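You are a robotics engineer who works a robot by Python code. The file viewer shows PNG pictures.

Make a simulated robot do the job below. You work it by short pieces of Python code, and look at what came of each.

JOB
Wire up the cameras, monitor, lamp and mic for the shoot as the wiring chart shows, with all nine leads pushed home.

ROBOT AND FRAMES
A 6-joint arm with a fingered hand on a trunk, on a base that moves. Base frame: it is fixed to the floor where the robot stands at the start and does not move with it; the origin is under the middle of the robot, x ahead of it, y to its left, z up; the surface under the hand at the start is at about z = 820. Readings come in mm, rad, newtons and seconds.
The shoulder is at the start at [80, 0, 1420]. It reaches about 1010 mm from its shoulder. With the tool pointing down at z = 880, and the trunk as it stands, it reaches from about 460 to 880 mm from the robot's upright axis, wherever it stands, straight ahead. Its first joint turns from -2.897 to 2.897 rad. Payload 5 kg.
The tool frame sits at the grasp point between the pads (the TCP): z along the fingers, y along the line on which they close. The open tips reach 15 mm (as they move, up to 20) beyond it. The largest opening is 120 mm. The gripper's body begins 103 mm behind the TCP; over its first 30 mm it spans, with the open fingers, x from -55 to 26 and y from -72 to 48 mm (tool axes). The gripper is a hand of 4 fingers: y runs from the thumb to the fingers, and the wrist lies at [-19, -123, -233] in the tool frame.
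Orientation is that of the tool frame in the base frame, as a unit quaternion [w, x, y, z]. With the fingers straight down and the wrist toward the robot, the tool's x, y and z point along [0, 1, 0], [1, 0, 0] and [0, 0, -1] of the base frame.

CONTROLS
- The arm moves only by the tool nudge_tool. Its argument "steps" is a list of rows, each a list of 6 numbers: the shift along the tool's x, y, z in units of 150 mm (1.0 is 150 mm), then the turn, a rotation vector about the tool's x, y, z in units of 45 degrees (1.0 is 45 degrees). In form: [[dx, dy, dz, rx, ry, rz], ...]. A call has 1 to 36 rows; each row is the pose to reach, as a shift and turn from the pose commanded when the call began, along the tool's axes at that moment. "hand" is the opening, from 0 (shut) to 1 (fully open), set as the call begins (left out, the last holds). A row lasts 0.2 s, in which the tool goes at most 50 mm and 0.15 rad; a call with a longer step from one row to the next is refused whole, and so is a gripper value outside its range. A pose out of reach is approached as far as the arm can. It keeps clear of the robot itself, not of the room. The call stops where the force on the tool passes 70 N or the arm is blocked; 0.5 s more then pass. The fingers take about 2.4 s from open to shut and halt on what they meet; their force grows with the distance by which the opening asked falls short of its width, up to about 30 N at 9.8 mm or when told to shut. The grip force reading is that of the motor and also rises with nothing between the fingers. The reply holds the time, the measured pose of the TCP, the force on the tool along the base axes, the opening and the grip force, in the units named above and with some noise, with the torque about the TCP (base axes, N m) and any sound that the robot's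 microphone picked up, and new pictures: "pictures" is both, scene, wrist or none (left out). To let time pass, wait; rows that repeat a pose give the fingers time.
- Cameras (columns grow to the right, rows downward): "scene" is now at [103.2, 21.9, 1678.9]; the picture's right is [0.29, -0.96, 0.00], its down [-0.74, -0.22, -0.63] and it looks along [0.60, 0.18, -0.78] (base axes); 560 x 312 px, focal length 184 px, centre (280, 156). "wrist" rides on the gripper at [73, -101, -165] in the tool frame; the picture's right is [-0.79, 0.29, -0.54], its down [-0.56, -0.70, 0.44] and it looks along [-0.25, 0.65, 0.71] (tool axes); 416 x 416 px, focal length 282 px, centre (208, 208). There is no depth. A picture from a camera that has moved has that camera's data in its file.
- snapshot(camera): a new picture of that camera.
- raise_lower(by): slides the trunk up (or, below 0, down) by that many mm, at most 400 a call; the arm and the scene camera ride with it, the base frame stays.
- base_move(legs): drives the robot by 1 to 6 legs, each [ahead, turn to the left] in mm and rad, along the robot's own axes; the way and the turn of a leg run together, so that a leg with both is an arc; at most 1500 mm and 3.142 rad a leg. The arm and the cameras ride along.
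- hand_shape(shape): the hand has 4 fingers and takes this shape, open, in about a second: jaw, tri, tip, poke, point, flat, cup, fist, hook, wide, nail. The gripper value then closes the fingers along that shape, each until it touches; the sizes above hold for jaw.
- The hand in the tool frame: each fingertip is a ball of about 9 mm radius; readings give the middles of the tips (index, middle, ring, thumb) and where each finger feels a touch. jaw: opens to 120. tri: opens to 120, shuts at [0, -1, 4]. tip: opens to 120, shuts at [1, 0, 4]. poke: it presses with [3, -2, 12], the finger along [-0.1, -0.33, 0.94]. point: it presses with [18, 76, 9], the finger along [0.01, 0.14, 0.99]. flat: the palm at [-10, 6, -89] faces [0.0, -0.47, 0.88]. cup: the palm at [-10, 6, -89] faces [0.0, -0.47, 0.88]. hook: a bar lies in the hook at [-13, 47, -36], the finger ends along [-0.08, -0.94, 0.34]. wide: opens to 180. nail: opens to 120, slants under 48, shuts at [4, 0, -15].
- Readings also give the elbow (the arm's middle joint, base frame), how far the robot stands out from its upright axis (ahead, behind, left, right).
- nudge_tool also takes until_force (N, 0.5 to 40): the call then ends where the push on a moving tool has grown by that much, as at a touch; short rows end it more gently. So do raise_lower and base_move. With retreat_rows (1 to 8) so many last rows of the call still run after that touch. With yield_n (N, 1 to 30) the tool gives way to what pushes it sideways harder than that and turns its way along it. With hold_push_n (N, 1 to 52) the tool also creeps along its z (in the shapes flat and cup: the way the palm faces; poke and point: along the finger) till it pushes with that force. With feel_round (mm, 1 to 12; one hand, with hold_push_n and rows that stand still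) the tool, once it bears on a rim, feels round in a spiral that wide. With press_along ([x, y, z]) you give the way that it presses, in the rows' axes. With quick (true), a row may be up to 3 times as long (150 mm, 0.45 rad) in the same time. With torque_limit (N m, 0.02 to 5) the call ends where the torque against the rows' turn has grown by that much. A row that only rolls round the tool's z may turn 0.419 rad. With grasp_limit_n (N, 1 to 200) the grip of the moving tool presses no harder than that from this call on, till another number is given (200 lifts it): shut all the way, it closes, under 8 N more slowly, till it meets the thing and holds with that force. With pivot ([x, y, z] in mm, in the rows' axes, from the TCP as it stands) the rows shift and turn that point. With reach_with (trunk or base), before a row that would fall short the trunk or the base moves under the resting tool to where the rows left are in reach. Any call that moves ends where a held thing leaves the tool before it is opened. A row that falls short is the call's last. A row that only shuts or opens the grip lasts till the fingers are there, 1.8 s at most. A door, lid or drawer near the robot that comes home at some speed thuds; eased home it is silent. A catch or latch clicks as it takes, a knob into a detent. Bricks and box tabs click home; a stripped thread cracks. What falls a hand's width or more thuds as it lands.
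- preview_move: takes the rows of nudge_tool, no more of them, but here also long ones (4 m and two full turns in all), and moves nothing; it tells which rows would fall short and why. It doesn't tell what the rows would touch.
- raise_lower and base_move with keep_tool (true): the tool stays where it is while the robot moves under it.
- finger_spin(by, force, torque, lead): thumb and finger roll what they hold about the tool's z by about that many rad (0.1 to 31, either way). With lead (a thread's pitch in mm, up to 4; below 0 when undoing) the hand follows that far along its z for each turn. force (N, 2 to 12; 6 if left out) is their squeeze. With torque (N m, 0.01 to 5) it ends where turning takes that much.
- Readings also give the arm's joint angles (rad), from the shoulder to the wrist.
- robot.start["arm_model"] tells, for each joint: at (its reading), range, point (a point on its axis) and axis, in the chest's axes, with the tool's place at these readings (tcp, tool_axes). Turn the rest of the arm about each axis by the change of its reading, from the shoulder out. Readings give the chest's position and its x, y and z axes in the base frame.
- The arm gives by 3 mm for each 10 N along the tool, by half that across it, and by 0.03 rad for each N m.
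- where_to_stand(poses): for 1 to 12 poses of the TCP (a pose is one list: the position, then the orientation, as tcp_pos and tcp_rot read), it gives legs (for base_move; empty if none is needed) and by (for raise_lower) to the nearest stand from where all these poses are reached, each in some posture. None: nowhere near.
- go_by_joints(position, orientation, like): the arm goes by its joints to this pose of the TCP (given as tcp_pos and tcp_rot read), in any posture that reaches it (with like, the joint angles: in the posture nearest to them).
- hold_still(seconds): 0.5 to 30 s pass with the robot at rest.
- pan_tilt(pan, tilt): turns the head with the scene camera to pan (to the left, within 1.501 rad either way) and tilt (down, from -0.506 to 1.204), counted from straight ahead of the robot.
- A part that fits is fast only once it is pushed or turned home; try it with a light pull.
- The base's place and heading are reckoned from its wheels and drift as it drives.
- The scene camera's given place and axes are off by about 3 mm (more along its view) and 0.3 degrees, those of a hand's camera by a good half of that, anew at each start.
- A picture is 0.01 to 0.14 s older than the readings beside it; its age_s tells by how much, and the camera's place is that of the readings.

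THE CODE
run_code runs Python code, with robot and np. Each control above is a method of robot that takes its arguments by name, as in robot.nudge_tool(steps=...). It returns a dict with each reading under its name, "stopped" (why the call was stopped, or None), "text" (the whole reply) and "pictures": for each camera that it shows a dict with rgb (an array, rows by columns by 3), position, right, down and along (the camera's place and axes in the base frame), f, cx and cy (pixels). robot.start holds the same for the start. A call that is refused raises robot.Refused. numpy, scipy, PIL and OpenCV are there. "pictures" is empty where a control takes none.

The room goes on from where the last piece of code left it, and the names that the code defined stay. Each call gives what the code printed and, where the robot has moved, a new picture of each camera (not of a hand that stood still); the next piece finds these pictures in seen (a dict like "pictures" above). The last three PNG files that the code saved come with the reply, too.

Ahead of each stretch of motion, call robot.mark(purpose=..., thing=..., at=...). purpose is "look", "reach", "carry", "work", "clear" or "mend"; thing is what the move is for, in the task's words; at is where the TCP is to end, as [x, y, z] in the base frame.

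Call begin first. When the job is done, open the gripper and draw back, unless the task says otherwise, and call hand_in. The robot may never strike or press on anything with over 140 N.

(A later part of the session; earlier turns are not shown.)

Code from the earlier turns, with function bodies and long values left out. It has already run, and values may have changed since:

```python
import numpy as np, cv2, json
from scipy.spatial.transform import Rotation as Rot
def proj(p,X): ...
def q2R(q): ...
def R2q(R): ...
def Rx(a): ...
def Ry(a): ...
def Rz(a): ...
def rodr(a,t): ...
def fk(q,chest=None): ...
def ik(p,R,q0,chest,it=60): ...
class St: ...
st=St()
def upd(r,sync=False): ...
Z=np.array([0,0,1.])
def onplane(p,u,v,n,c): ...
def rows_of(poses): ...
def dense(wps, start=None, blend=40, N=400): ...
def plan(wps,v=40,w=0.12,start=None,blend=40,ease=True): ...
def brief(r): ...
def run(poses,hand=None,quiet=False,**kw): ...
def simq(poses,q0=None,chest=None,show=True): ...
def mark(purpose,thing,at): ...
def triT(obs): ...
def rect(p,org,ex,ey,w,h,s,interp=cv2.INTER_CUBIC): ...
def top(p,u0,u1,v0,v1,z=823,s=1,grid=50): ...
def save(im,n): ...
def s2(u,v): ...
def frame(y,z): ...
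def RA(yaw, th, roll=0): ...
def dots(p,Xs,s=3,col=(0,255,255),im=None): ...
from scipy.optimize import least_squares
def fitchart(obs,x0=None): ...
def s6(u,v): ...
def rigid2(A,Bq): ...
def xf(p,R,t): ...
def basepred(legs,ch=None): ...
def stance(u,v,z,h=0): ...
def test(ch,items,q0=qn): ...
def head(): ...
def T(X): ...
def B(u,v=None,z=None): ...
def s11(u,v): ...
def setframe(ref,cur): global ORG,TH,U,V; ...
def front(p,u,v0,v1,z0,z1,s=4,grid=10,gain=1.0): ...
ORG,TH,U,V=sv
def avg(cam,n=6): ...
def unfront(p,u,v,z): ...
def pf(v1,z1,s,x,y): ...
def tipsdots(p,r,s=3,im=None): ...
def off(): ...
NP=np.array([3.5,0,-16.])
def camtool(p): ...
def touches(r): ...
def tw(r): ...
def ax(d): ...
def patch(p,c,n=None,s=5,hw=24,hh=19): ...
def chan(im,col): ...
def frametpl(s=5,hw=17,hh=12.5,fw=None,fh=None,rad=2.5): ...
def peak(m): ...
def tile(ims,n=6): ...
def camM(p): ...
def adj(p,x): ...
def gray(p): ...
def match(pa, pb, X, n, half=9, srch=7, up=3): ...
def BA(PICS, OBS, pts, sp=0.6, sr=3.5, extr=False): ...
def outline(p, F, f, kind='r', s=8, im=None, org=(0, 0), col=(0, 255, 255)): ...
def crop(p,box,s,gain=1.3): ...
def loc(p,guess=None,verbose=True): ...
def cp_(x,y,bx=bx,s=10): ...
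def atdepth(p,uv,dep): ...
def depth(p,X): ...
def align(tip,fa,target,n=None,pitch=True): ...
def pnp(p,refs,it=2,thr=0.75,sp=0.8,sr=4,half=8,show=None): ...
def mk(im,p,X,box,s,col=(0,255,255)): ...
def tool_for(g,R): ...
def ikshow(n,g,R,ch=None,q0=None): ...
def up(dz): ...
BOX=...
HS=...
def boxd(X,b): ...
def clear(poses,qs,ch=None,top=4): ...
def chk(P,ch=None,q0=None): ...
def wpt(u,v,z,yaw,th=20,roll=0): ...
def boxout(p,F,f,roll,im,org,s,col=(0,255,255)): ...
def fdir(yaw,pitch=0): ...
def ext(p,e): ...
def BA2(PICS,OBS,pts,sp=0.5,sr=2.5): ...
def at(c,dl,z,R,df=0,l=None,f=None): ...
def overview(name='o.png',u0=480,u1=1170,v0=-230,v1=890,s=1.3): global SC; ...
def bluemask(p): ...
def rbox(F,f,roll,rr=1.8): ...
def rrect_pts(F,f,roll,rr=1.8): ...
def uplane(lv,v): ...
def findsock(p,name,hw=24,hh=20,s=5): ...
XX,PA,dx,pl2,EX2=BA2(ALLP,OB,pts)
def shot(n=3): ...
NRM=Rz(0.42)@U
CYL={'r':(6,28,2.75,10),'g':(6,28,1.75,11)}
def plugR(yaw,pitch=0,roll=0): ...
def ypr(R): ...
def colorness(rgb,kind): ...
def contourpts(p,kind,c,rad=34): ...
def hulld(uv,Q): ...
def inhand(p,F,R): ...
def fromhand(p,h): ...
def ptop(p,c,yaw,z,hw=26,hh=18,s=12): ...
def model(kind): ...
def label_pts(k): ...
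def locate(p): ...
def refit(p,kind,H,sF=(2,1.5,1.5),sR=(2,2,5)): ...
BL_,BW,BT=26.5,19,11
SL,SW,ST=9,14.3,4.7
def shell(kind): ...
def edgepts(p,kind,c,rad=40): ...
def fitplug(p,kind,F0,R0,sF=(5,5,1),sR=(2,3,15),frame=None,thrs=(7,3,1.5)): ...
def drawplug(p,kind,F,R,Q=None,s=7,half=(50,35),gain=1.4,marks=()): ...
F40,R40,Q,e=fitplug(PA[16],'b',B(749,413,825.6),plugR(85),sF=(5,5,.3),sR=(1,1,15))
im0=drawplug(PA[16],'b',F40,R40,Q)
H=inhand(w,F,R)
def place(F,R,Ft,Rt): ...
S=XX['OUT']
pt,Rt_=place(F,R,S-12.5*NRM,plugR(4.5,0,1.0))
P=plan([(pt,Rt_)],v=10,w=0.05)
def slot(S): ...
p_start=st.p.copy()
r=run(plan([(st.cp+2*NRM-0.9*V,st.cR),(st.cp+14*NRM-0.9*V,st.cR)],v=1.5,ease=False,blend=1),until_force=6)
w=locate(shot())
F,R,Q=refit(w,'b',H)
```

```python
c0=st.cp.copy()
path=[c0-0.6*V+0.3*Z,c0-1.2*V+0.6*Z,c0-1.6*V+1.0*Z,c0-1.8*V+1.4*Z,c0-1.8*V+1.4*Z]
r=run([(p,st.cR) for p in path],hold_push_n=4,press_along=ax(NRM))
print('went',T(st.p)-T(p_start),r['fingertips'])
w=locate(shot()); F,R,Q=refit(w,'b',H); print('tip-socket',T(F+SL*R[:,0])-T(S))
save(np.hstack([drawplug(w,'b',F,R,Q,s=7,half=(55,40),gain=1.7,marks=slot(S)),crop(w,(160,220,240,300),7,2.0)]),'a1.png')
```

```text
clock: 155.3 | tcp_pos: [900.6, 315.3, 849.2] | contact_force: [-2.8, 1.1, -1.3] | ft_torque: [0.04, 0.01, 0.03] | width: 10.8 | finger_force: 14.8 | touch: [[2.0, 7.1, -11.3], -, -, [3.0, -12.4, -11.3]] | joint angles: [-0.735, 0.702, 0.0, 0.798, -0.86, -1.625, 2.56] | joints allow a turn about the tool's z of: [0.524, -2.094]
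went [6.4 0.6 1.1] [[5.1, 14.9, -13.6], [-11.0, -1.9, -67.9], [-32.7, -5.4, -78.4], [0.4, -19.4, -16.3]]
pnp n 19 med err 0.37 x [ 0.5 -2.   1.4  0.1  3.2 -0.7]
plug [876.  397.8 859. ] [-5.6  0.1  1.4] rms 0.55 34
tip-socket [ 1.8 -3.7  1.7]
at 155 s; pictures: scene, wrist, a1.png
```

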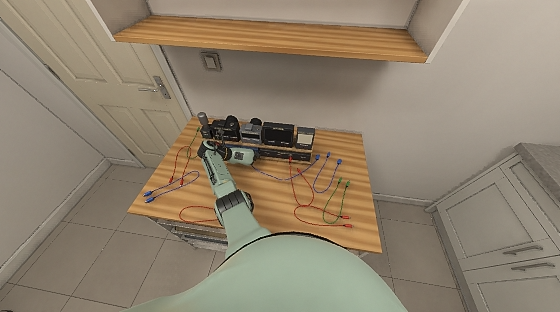

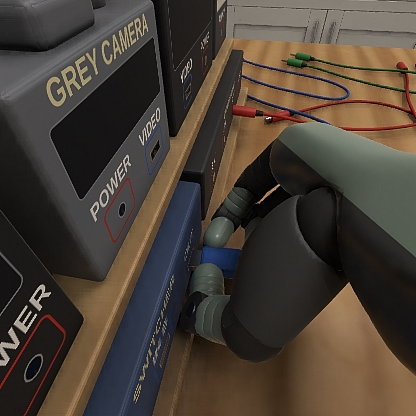

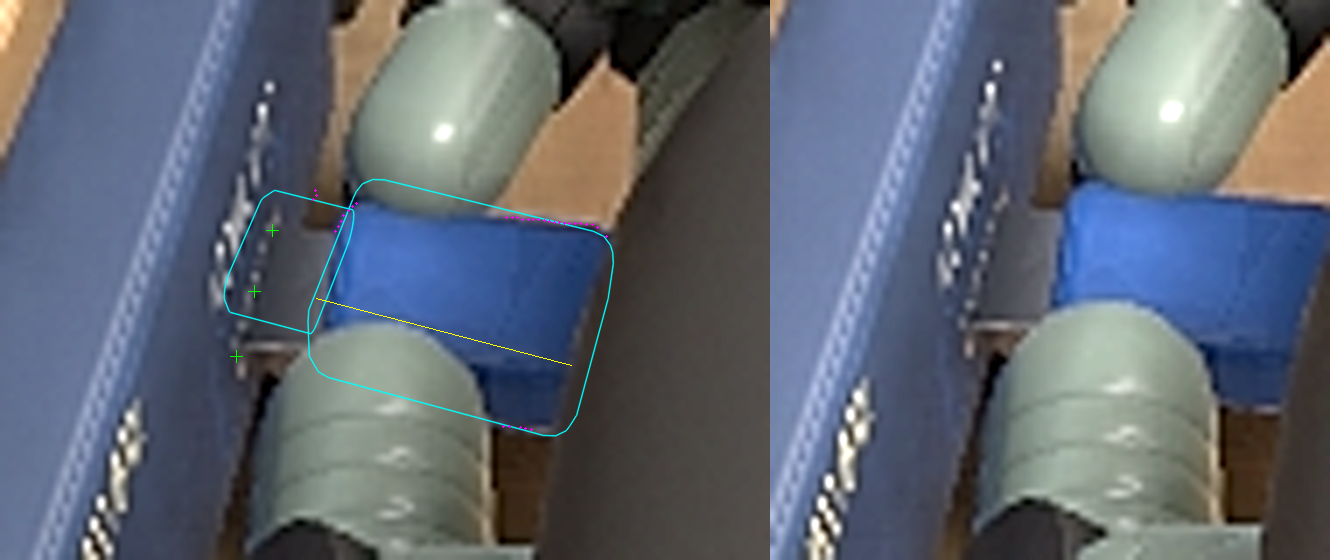

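```python
import inspect
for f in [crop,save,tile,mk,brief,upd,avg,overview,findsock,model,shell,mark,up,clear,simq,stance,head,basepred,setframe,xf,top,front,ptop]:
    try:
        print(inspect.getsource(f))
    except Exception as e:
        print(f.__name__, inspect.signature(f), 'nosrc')
p=shot(4); pl=locate(p)
print(type(pl))
print(st.r['text'])
```

```text
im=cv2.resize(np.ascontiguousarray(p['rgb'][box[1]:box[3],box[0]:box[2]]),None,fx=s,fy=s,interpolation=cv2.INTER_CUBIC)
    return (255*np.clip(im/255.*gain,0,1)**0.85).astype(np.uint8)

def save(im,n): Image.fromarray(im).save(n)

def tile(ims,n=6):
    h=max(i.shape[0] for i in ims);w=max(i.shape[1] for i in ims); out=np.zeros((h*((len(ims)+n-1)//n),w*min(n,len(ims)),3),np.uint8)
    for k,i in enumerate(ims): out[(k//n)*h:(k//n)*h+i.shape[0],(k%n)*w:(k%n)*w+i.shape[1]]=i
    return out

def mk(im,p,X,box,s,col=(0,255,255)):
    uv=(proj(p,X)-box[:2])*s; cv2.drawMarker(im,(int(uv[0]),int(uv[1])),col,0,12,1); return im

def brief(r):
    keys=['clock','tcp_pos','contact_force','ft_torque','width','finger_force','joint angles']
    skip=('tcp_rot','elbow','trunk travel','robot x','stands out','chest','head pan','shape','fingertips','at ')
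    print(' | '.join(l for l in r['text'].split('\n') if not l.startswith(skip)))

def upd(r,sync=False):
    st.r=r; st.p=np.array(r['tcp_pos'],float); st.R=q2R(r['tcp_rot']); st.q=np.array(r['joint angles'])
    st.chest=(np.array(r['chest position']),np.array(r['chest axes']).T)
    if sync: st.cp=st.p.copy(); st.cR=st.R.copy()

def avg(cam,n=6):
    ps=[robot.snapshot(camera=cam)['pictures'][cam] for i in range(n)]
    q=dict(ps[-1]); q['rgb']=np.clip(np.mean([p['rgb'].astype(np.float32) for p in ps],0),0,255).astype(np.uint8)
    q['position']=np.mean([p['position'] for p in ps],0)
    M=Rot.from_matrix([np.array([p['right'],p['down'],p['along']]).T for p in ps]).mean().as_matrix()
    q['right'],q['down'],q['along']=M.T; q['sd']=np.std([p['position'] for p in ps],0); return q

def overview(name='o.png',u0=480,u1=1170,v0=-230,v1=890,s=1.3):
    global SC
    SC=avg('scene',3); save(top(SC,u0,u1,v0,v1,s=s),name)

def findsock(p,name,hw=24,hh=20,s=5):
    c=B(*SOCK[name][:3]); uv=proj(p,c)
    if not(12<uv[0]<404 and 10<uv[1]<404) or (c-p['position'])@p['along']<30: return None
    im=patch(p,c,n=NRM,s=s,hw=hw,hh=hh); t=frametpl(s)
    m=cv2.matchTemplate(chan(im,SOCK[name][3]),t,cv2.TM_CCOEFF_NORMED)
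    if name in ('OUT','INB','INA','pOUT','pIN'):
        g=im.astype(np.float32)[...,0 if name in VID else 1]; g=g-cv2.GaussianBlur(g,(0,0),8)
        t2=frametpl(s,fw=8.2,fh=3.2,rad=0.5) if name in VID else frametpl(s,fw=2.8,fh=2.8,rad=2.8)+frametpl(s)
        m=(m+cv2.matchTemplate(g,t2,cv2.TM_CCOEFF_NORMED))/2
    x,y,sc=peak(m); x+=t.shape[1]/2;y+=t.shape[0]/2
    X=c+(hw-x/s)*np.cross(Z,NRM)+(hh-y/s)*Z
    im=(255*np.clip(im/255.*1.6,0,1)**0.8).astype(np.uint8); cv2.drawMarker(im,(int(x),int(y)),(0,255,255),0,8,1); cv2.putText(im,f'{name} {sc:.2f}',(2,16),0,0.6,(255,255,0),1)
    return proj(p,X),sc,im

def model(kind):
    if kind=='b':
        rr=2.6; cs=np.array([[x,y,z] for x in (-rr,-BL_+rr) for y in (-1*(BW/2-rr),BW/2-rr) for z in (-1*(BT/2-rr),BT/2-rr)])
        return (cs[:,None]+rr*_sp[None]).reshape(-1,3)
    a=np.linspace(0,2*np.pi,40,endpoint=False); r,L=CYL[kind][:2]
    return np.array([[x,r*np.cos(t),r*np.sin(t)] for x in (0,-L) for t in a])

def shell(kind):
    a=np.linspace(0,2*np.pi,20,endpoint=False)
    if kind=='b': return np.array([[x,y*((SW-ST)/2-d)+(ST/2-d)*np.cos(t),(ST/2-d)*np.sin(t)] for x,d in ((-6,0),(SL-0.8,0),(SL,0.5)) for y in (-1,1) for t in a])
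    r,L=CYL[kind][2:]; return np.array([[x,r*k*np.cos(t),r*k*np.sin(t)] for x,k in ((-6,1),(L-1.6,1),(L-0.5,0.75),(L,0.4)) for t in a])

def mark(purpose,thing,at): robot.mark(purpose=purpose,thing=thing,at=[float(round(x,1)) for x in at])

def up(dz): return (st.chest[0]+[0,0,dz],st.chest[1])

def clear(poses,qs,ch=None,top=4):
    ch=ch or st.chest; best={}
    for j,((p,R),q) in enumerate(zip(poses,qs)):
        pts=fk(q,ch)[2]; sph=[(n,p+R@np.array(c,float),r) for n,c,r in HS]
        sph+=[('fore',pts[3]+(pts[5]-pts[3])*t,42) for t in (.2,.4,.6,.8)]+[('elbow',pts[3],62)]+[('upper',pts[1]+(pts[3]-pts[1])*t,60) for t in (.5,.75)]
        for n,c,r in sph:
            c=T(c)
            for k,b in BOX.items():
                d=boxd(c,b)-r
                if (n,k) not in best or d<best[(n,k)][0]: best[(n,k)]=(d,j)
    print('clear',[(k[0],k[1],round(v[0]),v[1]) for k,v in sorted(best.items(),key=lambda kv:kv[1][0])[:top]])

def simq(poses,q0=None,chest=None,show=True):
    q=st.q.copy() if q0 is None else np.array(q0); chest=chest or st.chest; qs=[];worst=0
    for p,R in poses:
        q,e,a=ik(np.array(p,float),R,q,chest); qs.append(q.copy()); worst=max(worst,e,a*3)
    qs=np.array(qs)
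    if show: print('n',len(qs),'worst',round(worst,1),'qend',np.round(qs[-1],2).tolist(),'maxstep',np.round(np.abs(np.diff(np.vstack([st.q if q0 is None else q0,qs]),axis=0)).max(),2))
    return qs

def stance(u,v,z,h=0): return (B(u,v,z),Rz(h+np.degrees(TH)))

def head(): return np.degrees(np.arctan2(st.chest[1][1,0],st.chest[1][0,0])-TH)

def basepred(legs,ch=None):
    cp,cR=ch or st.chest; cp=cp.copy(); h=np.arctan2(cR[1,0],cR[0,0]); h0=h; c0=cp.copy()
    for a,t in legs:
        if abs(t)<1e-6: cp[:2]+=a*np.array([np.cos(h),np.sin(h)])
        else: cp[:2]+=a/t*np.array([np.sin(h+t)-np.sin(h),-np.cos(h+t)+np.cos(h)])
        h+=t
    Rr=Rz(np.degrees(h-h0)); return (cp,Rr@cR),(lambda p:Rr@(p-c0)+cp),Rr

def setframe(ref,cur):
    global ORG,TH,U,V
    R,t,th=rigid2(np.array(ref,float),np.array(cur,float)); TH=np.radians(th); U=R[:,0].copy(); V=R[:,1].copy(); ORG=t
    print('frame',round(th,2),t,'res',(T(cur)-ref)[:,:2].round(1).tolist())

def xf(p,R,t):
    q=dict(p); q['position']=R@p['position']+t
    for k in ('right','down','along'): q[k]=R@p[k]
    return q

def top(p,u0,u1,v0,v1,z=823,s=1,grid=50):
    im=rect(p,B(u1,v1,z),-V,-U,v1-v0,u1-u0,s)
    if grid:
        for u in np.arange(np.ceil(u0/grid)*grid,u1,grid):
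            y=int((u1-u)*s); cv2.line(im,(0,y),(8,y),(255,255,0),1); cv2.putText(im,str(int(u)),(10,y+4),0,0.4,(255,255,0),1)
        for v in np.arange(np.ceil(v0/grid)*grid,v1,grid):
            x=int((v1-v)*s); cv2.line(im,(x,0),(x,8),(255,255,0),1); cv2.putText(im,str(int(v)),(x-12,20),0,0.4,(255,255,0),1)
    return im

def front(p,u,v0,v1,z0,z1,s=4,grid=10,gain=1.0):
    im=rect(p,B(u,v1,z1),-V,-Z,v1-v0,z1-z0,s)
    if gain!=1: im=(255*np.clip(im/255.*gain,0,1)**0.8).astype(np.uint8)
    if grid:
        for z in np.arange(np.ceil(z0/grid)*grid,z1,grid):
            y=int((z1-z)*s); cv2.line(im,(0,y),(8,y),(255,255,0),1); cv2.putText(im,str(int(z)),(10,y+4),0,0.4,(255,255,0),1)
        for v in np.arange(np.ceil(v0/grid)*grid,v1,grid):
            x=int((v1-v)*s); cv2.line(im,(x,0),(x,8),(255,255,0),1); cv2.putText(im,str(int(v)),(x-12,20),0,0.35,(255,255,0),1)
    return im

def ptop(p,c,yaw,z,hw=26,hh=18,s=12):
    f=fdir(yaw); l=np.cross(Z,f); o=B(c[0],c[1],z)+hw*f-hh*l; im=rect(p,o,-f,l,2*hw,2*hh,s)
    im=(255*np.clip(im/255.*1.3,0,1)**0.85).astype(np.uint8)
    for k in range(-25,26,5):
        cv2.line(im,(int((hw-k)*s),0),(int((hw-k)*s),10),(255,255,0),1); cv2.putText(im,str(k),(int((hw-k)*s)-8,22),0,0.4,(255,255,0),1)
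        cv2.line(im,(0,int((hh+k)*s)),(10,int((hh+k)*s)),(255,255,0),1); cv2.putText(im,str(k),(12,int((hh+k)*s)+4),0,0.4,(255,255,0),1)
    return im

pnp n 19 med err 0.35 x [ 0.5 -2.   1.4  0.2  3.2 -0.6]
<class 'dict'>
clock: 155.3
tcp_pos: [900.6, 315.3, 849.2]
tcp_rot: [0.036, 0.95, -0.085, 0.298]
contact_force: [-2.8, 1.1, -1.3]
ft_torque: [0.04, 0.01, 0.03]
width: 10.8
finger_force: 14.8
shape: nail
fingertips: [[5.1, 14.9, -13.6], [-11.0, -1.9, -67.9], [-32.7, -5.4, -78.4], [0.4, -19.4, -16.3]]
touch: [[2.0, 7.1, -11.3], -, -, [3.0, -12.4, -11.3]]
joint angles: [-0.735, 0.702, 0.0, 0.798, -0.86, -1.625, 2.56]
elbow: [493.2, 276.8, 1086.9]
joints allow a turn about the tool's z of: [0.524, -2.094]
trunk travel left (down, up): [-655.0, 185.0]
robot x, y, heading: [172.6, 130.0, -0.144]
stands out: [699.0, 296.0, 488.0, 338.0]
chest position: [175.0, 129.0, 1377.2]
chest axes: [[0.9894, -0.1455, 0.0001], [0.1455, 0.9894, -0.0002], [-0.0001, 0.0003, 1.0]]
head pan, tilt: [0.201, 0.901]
at 155 s; pictures: none, as the robot has not moved
```

```python
F,R=fromhand(pl,H); print('plug',T(F),ypr(R),'sock',T(S), 'along',(S-F)@NRM,'lat',(S-F)@np.cross(Z,NRM),'z',(S-F)[2])
save(drawplug(pl,'b',F,R,marks=slot(S)),'a.png')
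save(crop(pl,(0,0,416,416),2,1.3),'b.png')
c=proj(pl,S); box=(int(c[0]-40),int(c[1]-30),int(c[0]+40),int(c[1]+30)); save(crop(pl,box,10,1.8),'c.png')
```

```text
plug [878.2 400.5 857.7] [4.8 0.1 1.4] sock [883.1 400.7 857.3] along 4.978580071167058 lat 0.16459305086244186 z -0.4222483913248425
at 155 s; pictures: a.png, b.png, c.png
```

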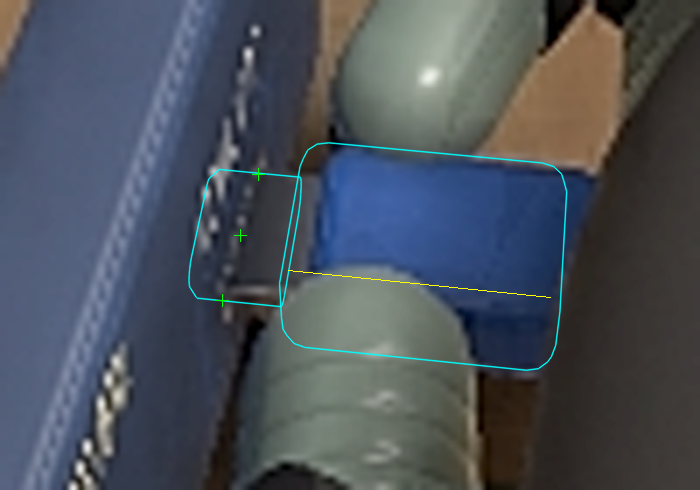

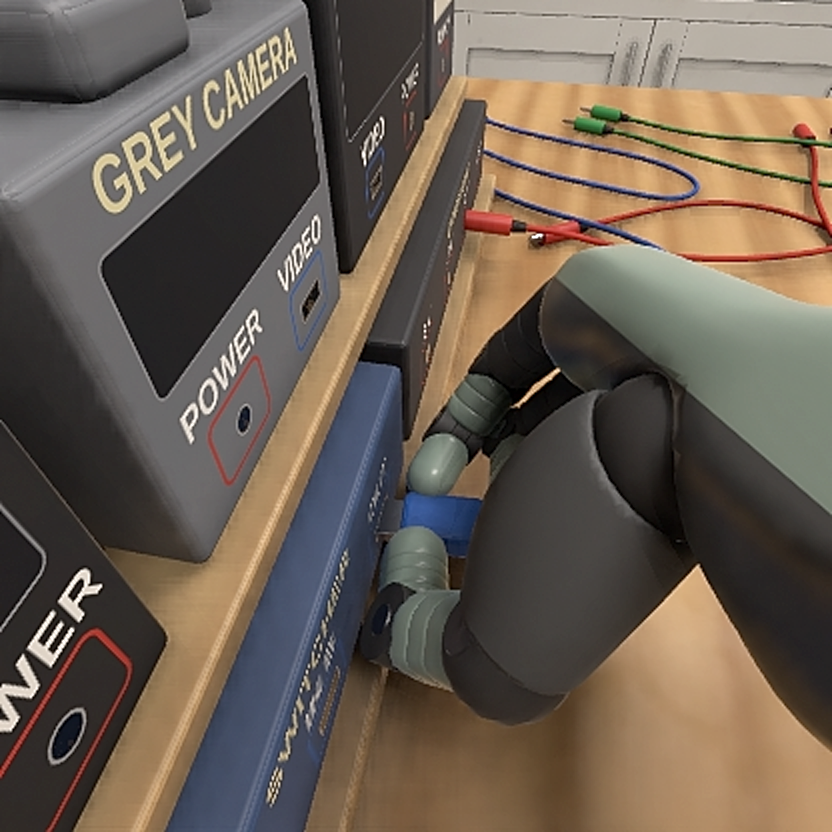

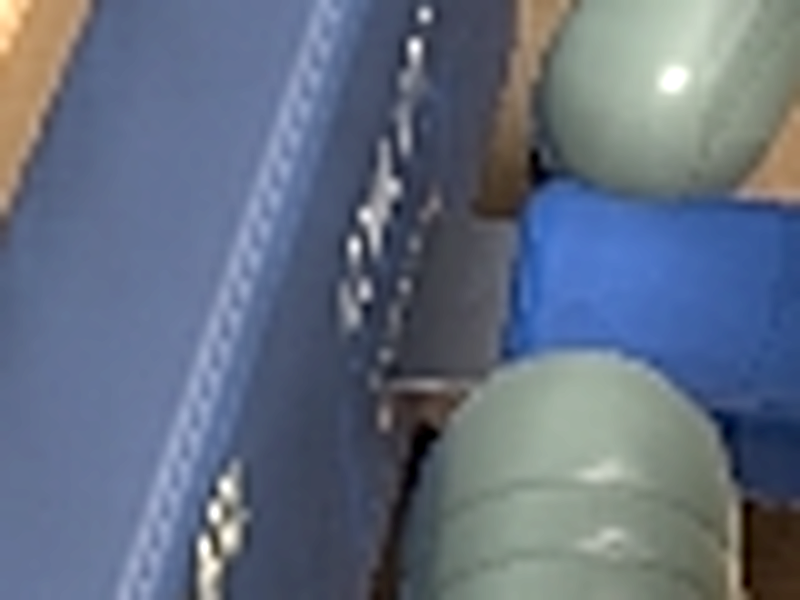

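```python
mark('work','blue lead into SWITCHER OUT',st.p+5*NRM)
p0=st.p.copy()
r=run([(st.cp,st.cR)]*6,hand=0,grasp_limit_n=200,hold_push_n=9,press_along=ax(NRM))
print('went',(st.p-p0)@NRM,(st.p-p0)@np.cross(Z,NRM),(st.p-p0)[2])
p=shot(3); pl=locate(p); F,R=fromhand(pl,H)
save(drawplug(pl,'b',F,R,marks=slot(S)),'a.png')
c=proj(pl,S); box=(int(c[0]-40),int(c[1]-30),int(c[0]+40),int(c[1]+30)); save(crop(pl,box,10,1.8),'c.png')
```

```text
clock: 156.8 | tcp_pos: [904.5, 313.9, 850.0] | contact_force: [-7.3, 1.0, 1.8] | mean force: [-4.78, 1.08, 1.44] | ft_torque: [-0.01, -0.08, 0.05] | width: 8.3 | finger_force: 29.9 | touch: [[2.3, 6.4, -9.1], -, -, [0.1, -12.1, -9.0]] | joint angles: [-0.731, 0.714, 0.0, 0.773, -0.862, -1.614, 2.567] | joints allow a turn about the tool's z of: [0.524, -2.094]
went 4.0068937789843435 -1.055841959734734 0.7999999999999545
pnp n 15 med err 0.37 x [ 0.6 -0.8  1.7  0.2  0.5  0.7]
at 157 s; pictures: scene, wrist, a.png, c.png
```

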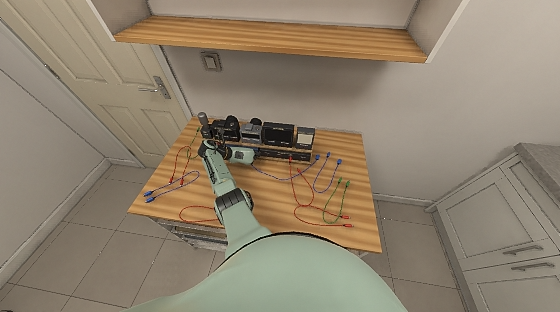

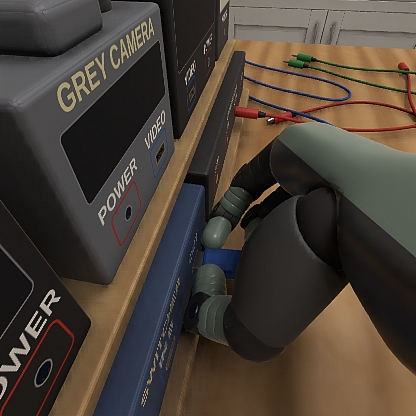

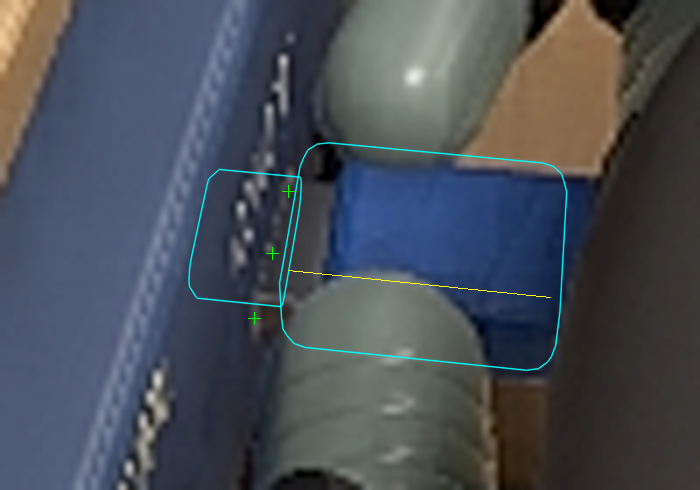

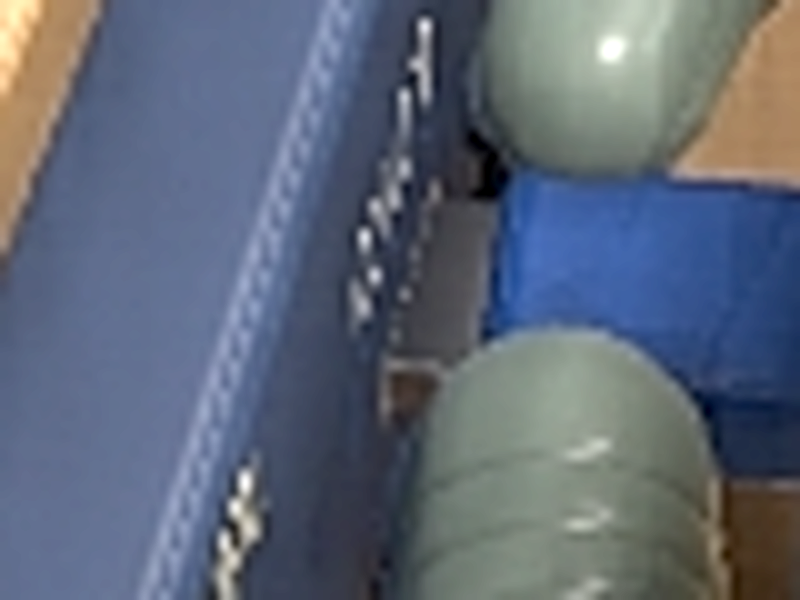

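```python
p0=st.p.copy()
r=run([(st.cp,st.cR)]*6,hand=0,hold_push_n=15,press_along=ax(NRM))
print('went',(st.p-p0)@NRM,(st.p-p0)@np.cross(Z,NRM),(st.p-p0)[2], tw(r))
p=shot(3); pl=locate(p); F,R=fromhand(pl,H)
save(drawplug(pl,'b',F,R,marks=slot(S)),'a.png')
c=proj(pl,S); box=(int(c[0]-40),int(c[1]-30),int(c[0]+40),int(c[1]+30)); save(crop(pl,box,10,1.8),'c.png'); print(T(pl['position']))
```

```text
clock: 158.1 | tcp_pos: [905.5, 313.7, 849.3] | contact_force: [-15.6, 1.0, 2.1] | mean force: [-12.78, 1.56, 1.86] | ft_torque: [0.0, -0.17, 0.02] | width: 8.9 | finger_force: 29.9 | touch: [[2.6, 7.5, -7.8], -, -, [0.1, -12.0, -10.2]] | joint angles: [-0.73, 0.724, 0.0, 0.752, -0.862, -1.611, 2.574] | joints allow a turn about the tool's z of: [0.524, -2.094]
went 1.0135956908089767 -0.11235557651255317 -0.7000000000000455 [[878.3, 391.0, 857.3], None, None, [876.7, 410.7, 857.5]]
pnp n 16 med err 0.53 x [ 1.8 -1.8  0.3  0.8  2.6 -0. ]
[ 853.1  505.2 1022.9]
at 158 s; pictures: scene, wrist, a.png, c.png
```

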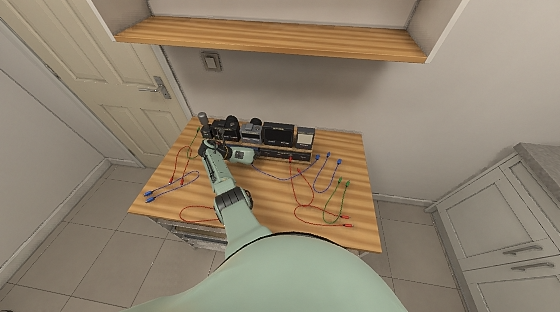

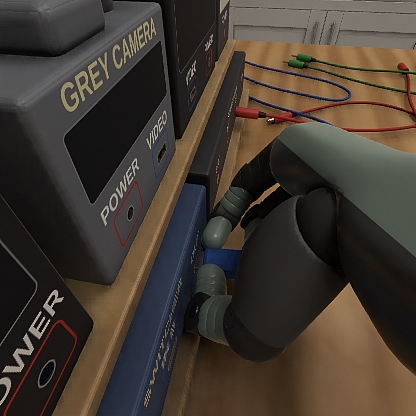

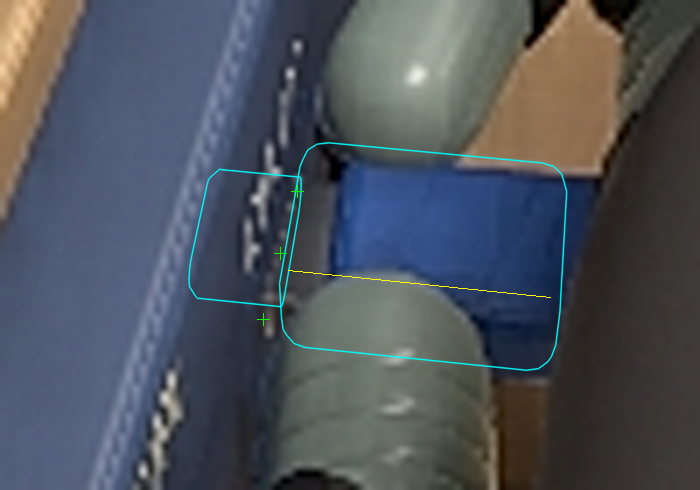

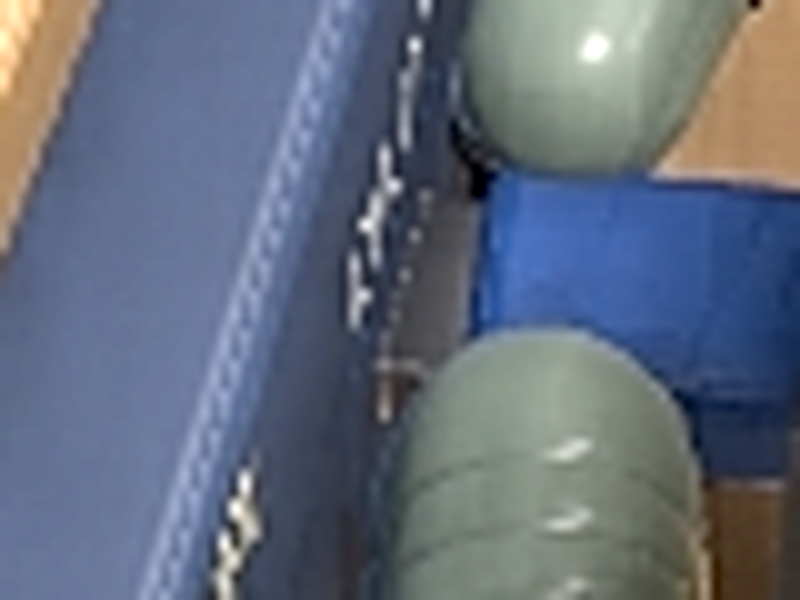

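```python
mark('work','blue lead into SWITCHER OUT',st.p-14*NRM)
p0=st.p.copy(); R0=st.cR.copy()
r=run([(st.cp,R0)]*2+[(st.cp-6*NRM,R0),(st.cp-13*NRM,R0),(st.cp-16*NRM,R0)],hand=0.16)
print('went',(st.p-p0)@NRM,(st.p-p0)@np.cross(Z,NRM),(st.p-p0)[2], tw(r))
p=shot(3); pl=locate(p)
c=proj(pl,S); box=(int(c[0]-25),int(c[1]-35),int(c[0]+65),int(c[1]+35)); save(crop(pl,box,9,1.8),'c.png'); print(T(st.p+st.R@NP))
```

```text
clock: 161.3 | tcp_pos: [892.8, 314.4, 849.7] | contact_force: [0.3, -0.1, 0.2] | ft_torque: [0.02, -0.04, 0.0] | width: 19.9 | finger_force: 0.1 | joint angles: [-0.742, 0.677, 0.0, 0.841, -0.862, -1.644, 2.55] | joints allow a turn about the tool's z of: [0.524, -5.236]
went -12.71279127958696 -0.4061254506415452 0.40000000000009095 []
pnp n 18 med err 0.37 x [-0.  -0.8  1.1 -1.5  3.4 -0.2]
[862.3 398.4 864.8]
at 161 s; pictures: scene, wrist, c.png
```

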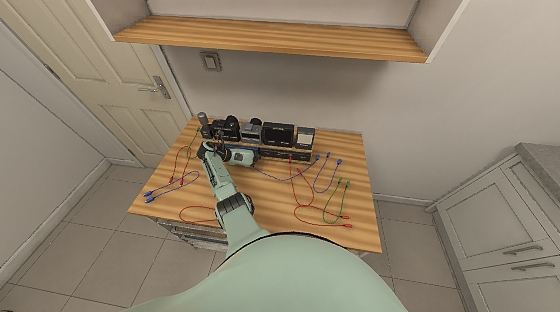

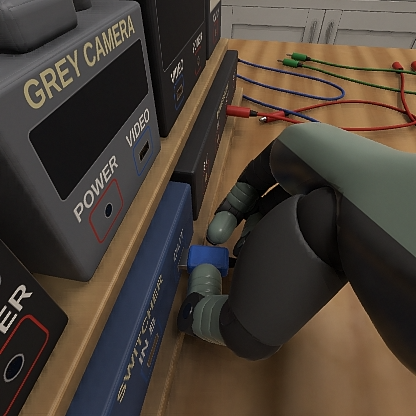

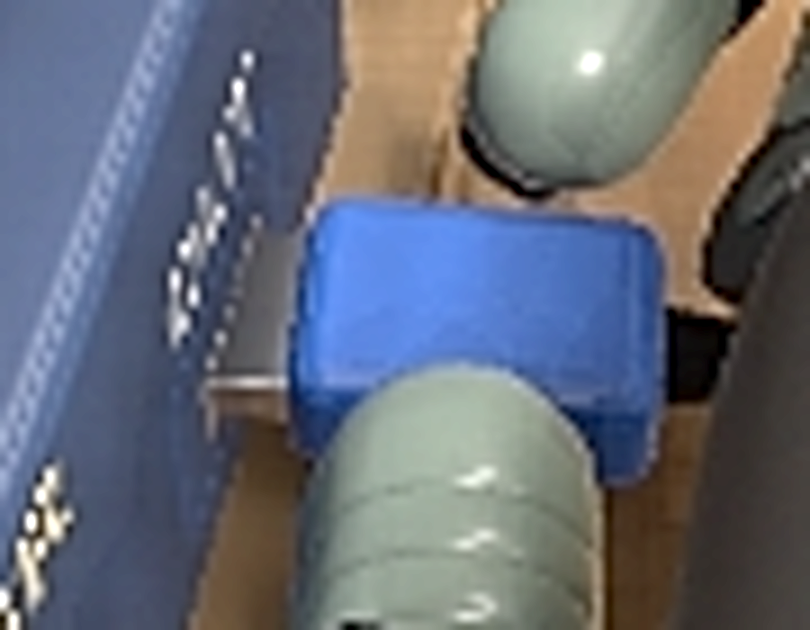

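```python
mark('work','blue lead into SWITCHER OUT',st.p+6*NRM)
r=run([(st.cp-1.5*NRM,st.cR)]+[(st.cp-1.5*NRM,st.cR)]*3,hand=0,grasp_limit_n=200)
print(tw(r))
p0=st.p.copy()
r=run([(st.cp,st.cR)]*8,hand=0,hold_push_n=20,press_along=ax(NRM))
print('went',(st.p-p0)@NRM,(st.p-p0)@np.cross(Z,NRM),(st.p-p0)[2], tw(r))
p=shot(3); pl=locate(p)
c=proj(pl,S); box=(int(c[0]-25),int(c[1]-35),int(c[0]+65),int(c[1]+35)); save(crop(pl,box,9,1.8),'c.png'); print(T(st.p+st.R@NP))
```

```text
clock: 162.6 | tcp_pos: [892.4, 315.2, 848.6] | contact_force: [-0.5, 2.1, -0.6] | mean force: [-0.07, 1.41, 0.12] | ft_torque: [-0.02, 0.01, 0.05] | width: 11.7 | finger_force: 29.8 | touch: [[0.7, 7.4, -8.2], -, -, [5.0, -11.9, -7.5]] | joint angles: [-0.744, 0.675, 0.0, 0.846, -0.862, -1.646, 2.548] | joints allow a turn about the tool's z of: [0.524, -5.236]
[[863.4, 391.5, 855.8], None, None, [869.0, 410.4, 857.4]]
clock: 164.4 | tcp_pos: [903.4, 315.3, 849.4] | contact_force: [-13.8, 2.9, 2.2] | mean force: [-10.31, 2.58, 1.46] | ft_torque: [-0.04, -0.08, 0.07] | width: 11.4 | finger_force: 29.8 | touch: [[1.3, 9.1, -8.1], -, -, [-1.8, -9.8, -10.1]] | joint angles: [-0.733, 0.717, 0.0, 0.77, -0.862, -1.618, 2.567] | joints allow a turn about the tool's z of: [0.524, -2.094] | heard: snap
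went 10.949710106789878 1.0553902488006868 0.7999999999999545 [[874.7, 390.9, 856.9], None, None, [872.8, 410.1, 856.4]]
pnp n 15 med err 0.3 x [-0.3 -1.6  1.1 -0.4  2.8  1.7]
[872.8 400.4 864.5]
at 164 s; pictures: scene, wrist, c.png
```

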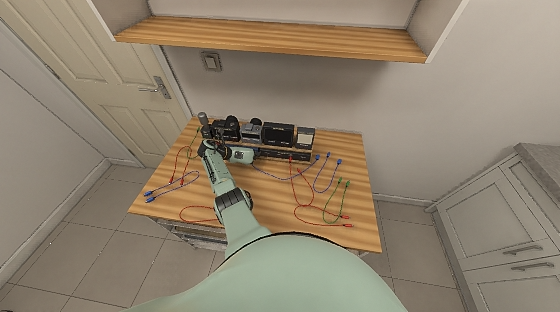

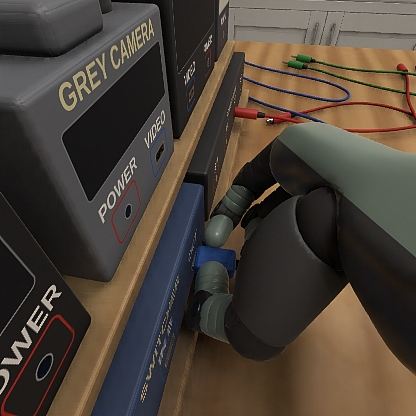

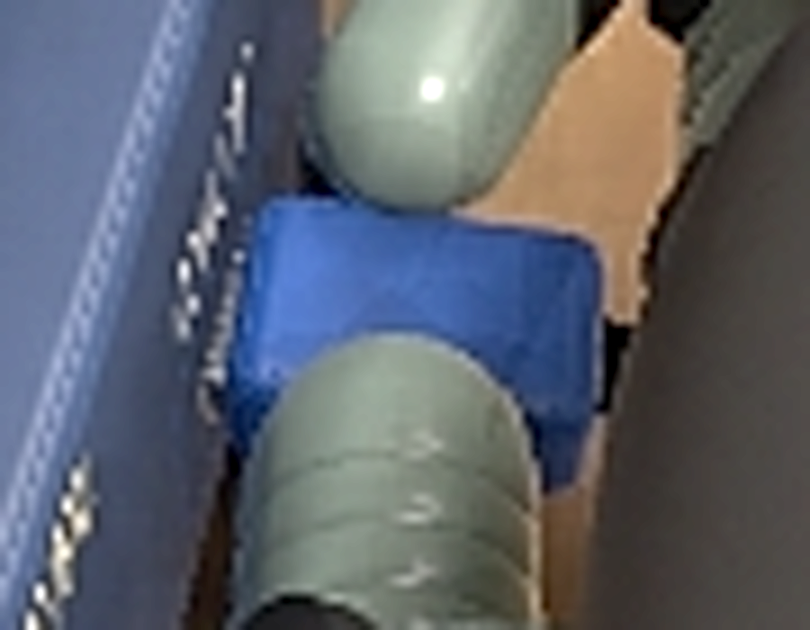

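```python
overview('o.png')
save(top(SC,700,1100,-200,250,s=2.4),'a.png')
print(BOX); print(HS); print(CYL,BL_,BW,BT,SL,SW,ST)
print({k:T(v).round(1).tolist() for k,v in XX.items()})
```

```text
{'table': (488, 1163, -226, 889, 780, 820), 'board': (872, 1020, 68, 690, 820, 839), 'low': (882, 1010, 80, 682, 820, 901), 'shelfb': (897, 1020, 68, 690, 900, 912), 'lamp': (912, 952, 83, 167, 912, 1032), 'mon': (909, 955, 180, 338, 912, 1040), 'grey': (907, 1010, 350, 465, 912, 1012), 'black': (905, 1030, 475, 620, 912, 1022), 'mic': (905, 965, 632, 685, 912, 1068), 'wshelf': (900, 1180, -230, 890, 1350, 2000), 'wall': (1172, 1300, -2000, 2000, 0, 2500)}
[('cam', (73, -101, -165), 20), ('bracket', (35, -95, -178), 14), ('wrist', (-19, -123, -233), 50), ('cuff', (-19, -85, -182), 40), ('palm', (-15, -45, -130), 42), ('palm2', (-15, 10, -105), 42), ('mcp', (8, 45, -78), 16), ('mcp3', (-38, 45, -78), 16), ('thumbb', (0, -50, -85), 24), ('thk', (3, -45, -26), 12), ('dip', (4, 40, -26), 10), ('pip', (5, 54, -48), 11), ('ring', (-36, 25, -40), 10), ('ringp', (-36, 45, -45), 11)]
{'r': (6, 28, 2.75, 10), 'g': (6, 28, 1.75, 11)} 26.5 19 11 9 14.3 4.7
{'12V': [884.8, 184.0, 857.4], '15V': [885.2, 120.1, 857.4], '5V': [883.8, 311.5, 857.4], '9V': [884.3, 247.8, 857.3], 'INA': [882.3, 520.5, 857.3], 'INB': [882.7, 460.6, 857.3], 'OUT': [883.1, 400.7, 857.3], 'blackP': [907.6, 491.7, 924.3], 'blackV': [907.3, 535.7, 924.3], 'greyP': [908.1, 422.7, 924.3], 'greyV': [908.5, 372.8, 924.2], 'lamp': [910.3, 124.2, 924.2], 'monP': [909.6, 221.0, 924.2], 'monV': [909.1, 290.9, 924.2], 'x0_160_955': [910.1, 161.2, 953.4], 'x0_205_940': [909.7, 205.7, 938.3], 'x0_215_886': [884.5, 215.8, 884.1], 'x0_216_940': [909.7, 216.7, 938.4], 'x0_240_873': [884.3, 240.8, 871.0], 'x0_250_873': [884.3, 251.1,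 870.9], 'x0_90_955': [910.6, 91.4, 953.2], 'x2_108_941': [910.5, 109.2, 939.0], 'x2_112_874': [885.3, 113.1, 872.1], 'x2_123_941': [910.3, 124.1, 939.0], 'x2_124_874': [885.2, 125.1, 872.0], 'x2_137_941': [910.2, 138.0, 939.1], 'x2_166_912': [910.0, 167.1, 910.3], 'x2_176_874': [884.8, 177.0, 872.1], 'x2_188_874': [884.7, 189.0, 872.1], 'x2_190_886': [884.7, 190.9, 884.2], 'x2_84_912': [910.6, 85.4, 910.0], 'x2_85_845': [885.5, 86.5, 842.9], 'x2_91_953': [910.6, 92.4, 950.9], '15V@7': [885.2, 127.1, 871.4], '15V@-7': [885.3, 113.1, 871.4], '12V@7': [884.7, 191.0, 871.4], '12V@-7': [884.8, 177.0, 871.4], 'lamp@7': [910.3, 131.2, 938.2], 'lamp@-7': [910.4, 117.2, 938.2], '9V@7': [884.2, 254.8, 871.3], '9V@-7': [884.3, 240.8, 871.3], '5V@7': [883.8, 318.5, 871.4], '5V@-7': [883.9, 304.5, 871.4], 'monP@7': [909.6, 228.0, 938.2], 'monP@-7': [909.7, 214.0, 938.2], 'monV@7': [909.1, 297.9, 938.2], 'monV@-7': [909.2, 283.9, 938.2], 'OUT@7': [883.1, 407.7, 871.3], 'OUT@-7': [883.2, 393.7, 871.3], 'INB@7': [882.7, 467.6, 871.3], 'INB@-7': [882.8, 453.6, 871.3], 'INA@7': [882.2, 527.5, 871.3], 'INA@-7': [882.3, 513.5, 871.3], 'greyV@7': [908.4, 379.8, 938.2], 'greyV@-7': [908.6, 365.8, 938.2], 'greyP@7': [908.1, 429.7, 938.3], 'greyP@-7': [908.2, 415.7, 938.3], 'blackP@7': [907.6, 498.7, 938.3], 'blackP@-7': [907.7, 484.7, 938.3], 'blackV@7': [907.2, 542.7, 938.3], 'blackV@-7': [907.3, 528.7, 938.3]}
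at 164 s; pictures: o.png, a.png
```

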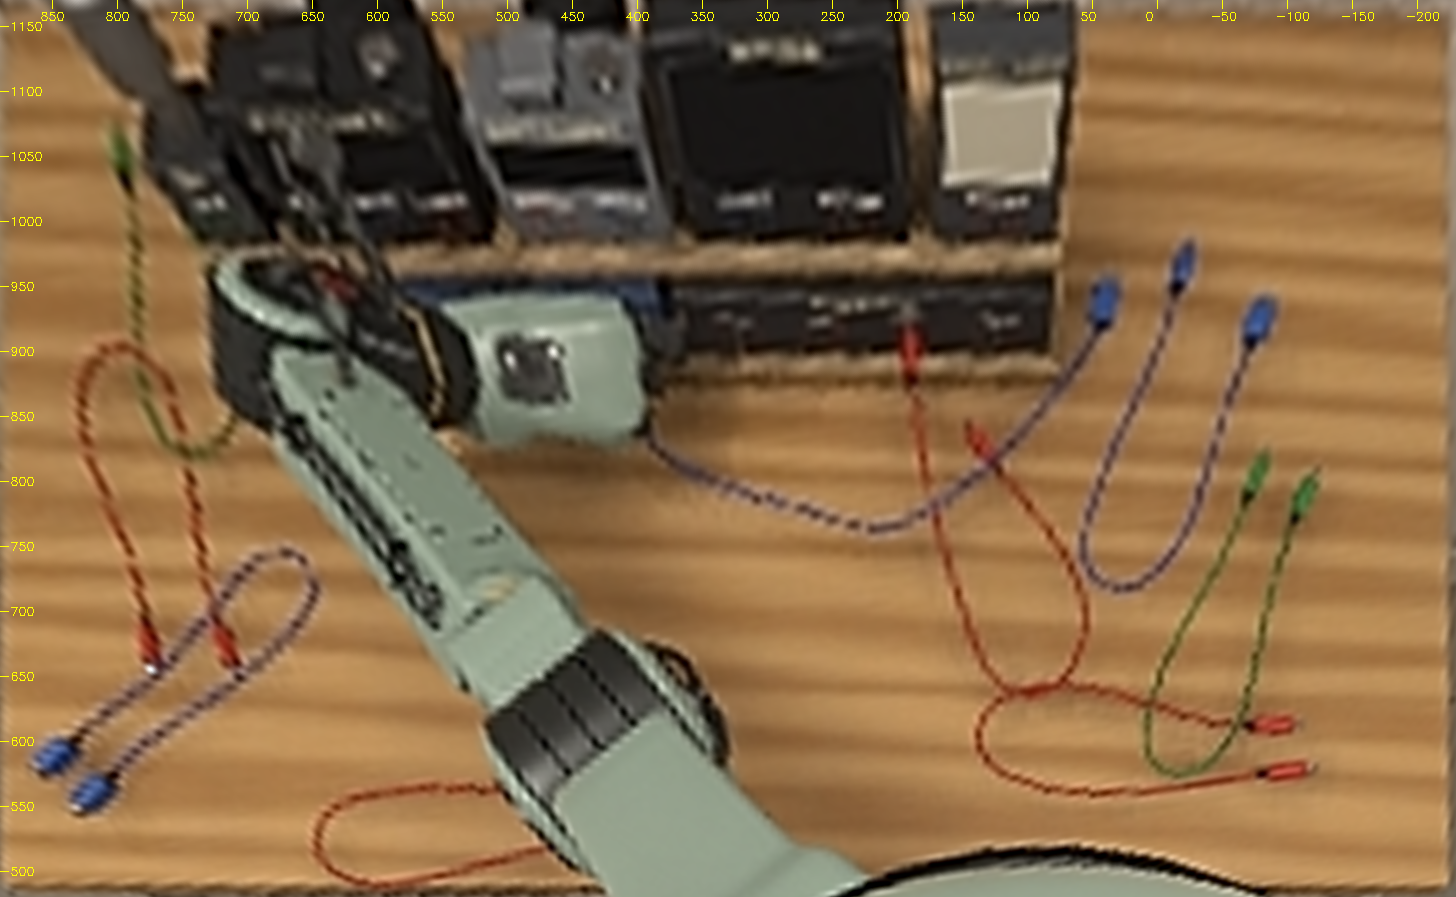

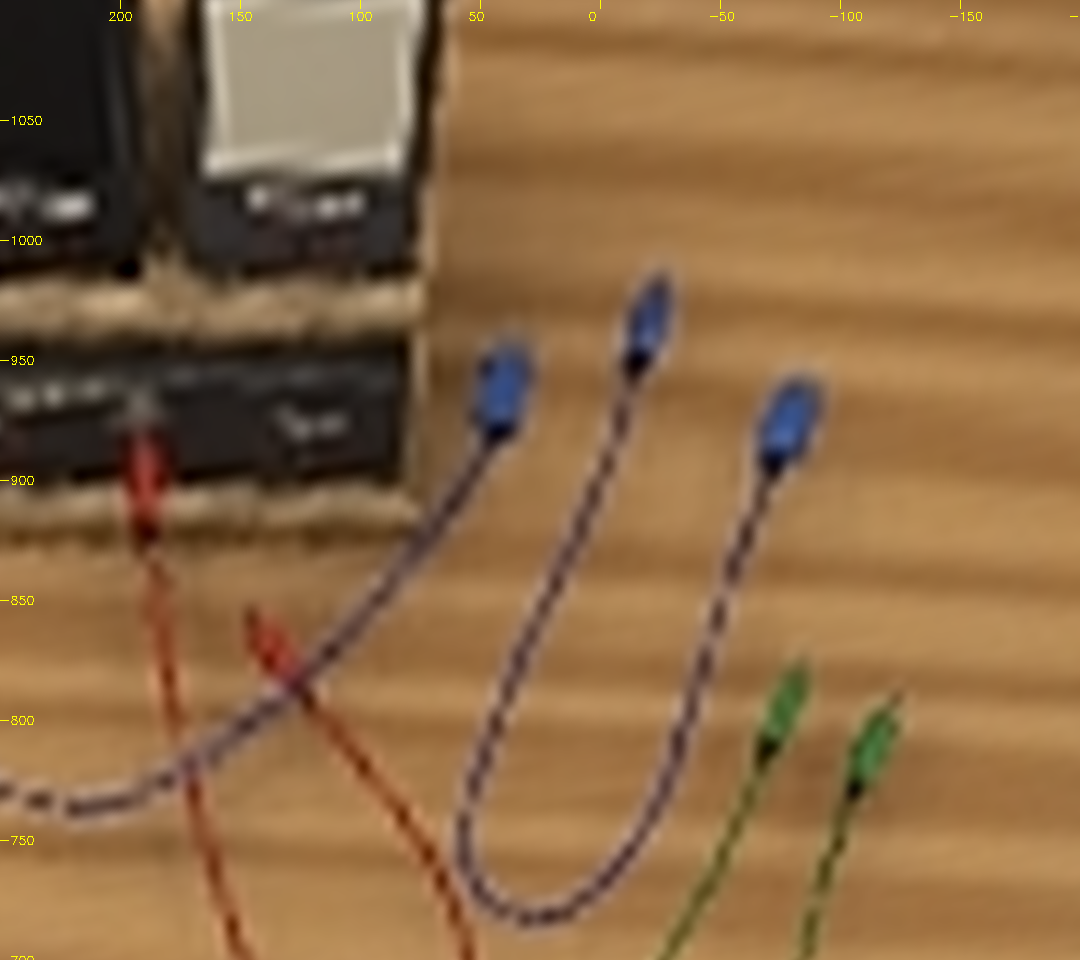

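```python
def pin(): return T(st.p+st.R@NP)
def leave(back=18,upz=35):
    # first waypoint: up and back off a seated plug
    return (st.cp-back*NRM+upz*Z,st.cR)
w=[leave(25,45),wpt(790,330,960,-5,32),wpt(800,60,960,-15,30),wpt(915,-80,880,-20,30)]
P=plan(w,v=45); qs=chk(P)
print(len(P)); 
qs2=chk([wpt(925,-78,831,-20,30)],q0=qs[-1])
print(robot.preview_move(steps=rows_of([w[1],w[2],w[3],wpt(925,-78,831,-20,30)]))['text'][:600])
```

```text
n 15 worst 0.0 qend [0.05, 0.55, 0.0, 1.15, -0.76, -1.42, 2.0] maxstep 0.27
clear [('thk', 'low', 10, 0), ('dip', 'low', 19, 0), ('cam', 'lamp', 23, 12), ('thk', 'shelfb', 26, 0)]
15
n 1 worst 0.0 qend [0.05, 0.6, 0.0, 0.93, -0.79, -1.3, 2.13] maxstep 0.22
clear [('ring', 'table', 2, 0), ('ringp', 'table', 5, 0), ('thk', 'table', 7, 0), ('dip', 'table', 10, 0)]
every row is in reach
fingertips at the last pose, as now bent (base frame): [[904.0, -182.0, 830.0], [874.0, -147.0, 869.0], [854.0, -136.0, 865.0], [911.0, -149.0, 830.0]]
at 164 s; pictures: scene, wrist
```

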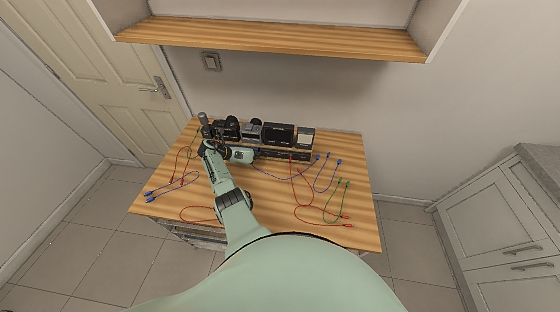

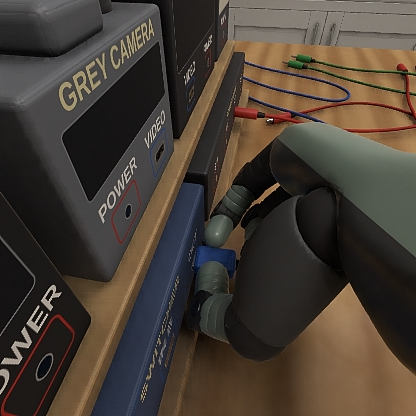

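```python
mark('clear','blue lead at SWITCHER OUT',leave(25,45)[0])
r=run([(st.cp,st.cR),(st.cp-2*NRM,st.cR)],hand=0.24,quiet=True)
w=[leave(25,45),wpt(790,330,960,-5,32),wpt(790,40,960,-15,30),wpt(905,-85,875,-20,30)]
P=plan(w,v=45); chk(P)
mark('reach','second blue lead',P[-1][0])
r=run(P,hand=0.31)
p=shot(3); save(crop(p,(0,0,416,416),2,1.2),'b.png')
F0=B(939,-84,825.5); F,R,Q,e=fitplug(p,'b',F0,plugR(-22),sF=(8,8,0.3),sR=(1,1,15),thrs=(14,7,3,1.5)); print(T(F),ypr(R),e,len(Q))
save(drawplug(p,'b',F,R,Q),'a.png')
```

```text
n 15 worst 0.0 qend [0.06, 0.53, 0.0, 1.18, -0.76, -1.42, 1.99] maxstep 0.27
clear [('thk', 'low', 12, 0), ('dip', 'low', 21, 0), ('thk', 'shelfb', 28, 0), ('cam', 'lamp', 30, 12)]
clock: 171.2 | tcp_pos: [892.1, -174.3, 859.5] | contact_force: [-0.5, 0.6, 0.2] | ft_torque: [0.03, -0.01, 0.0] | width: 37.5 | finger_force: 0.0 | joint angles: [0.065, 0.538, 0.0, 1.161, -0.756, -1.412, 1.997] | joints allow a turn about the tool's z of: [1.222, -4.538]
[933.2 -86.  825.5] [-22.1   0.5  -1. ] 0.4583235947242803 63
at 171 s; pictures: scene, wrist, b.png, a.png
```

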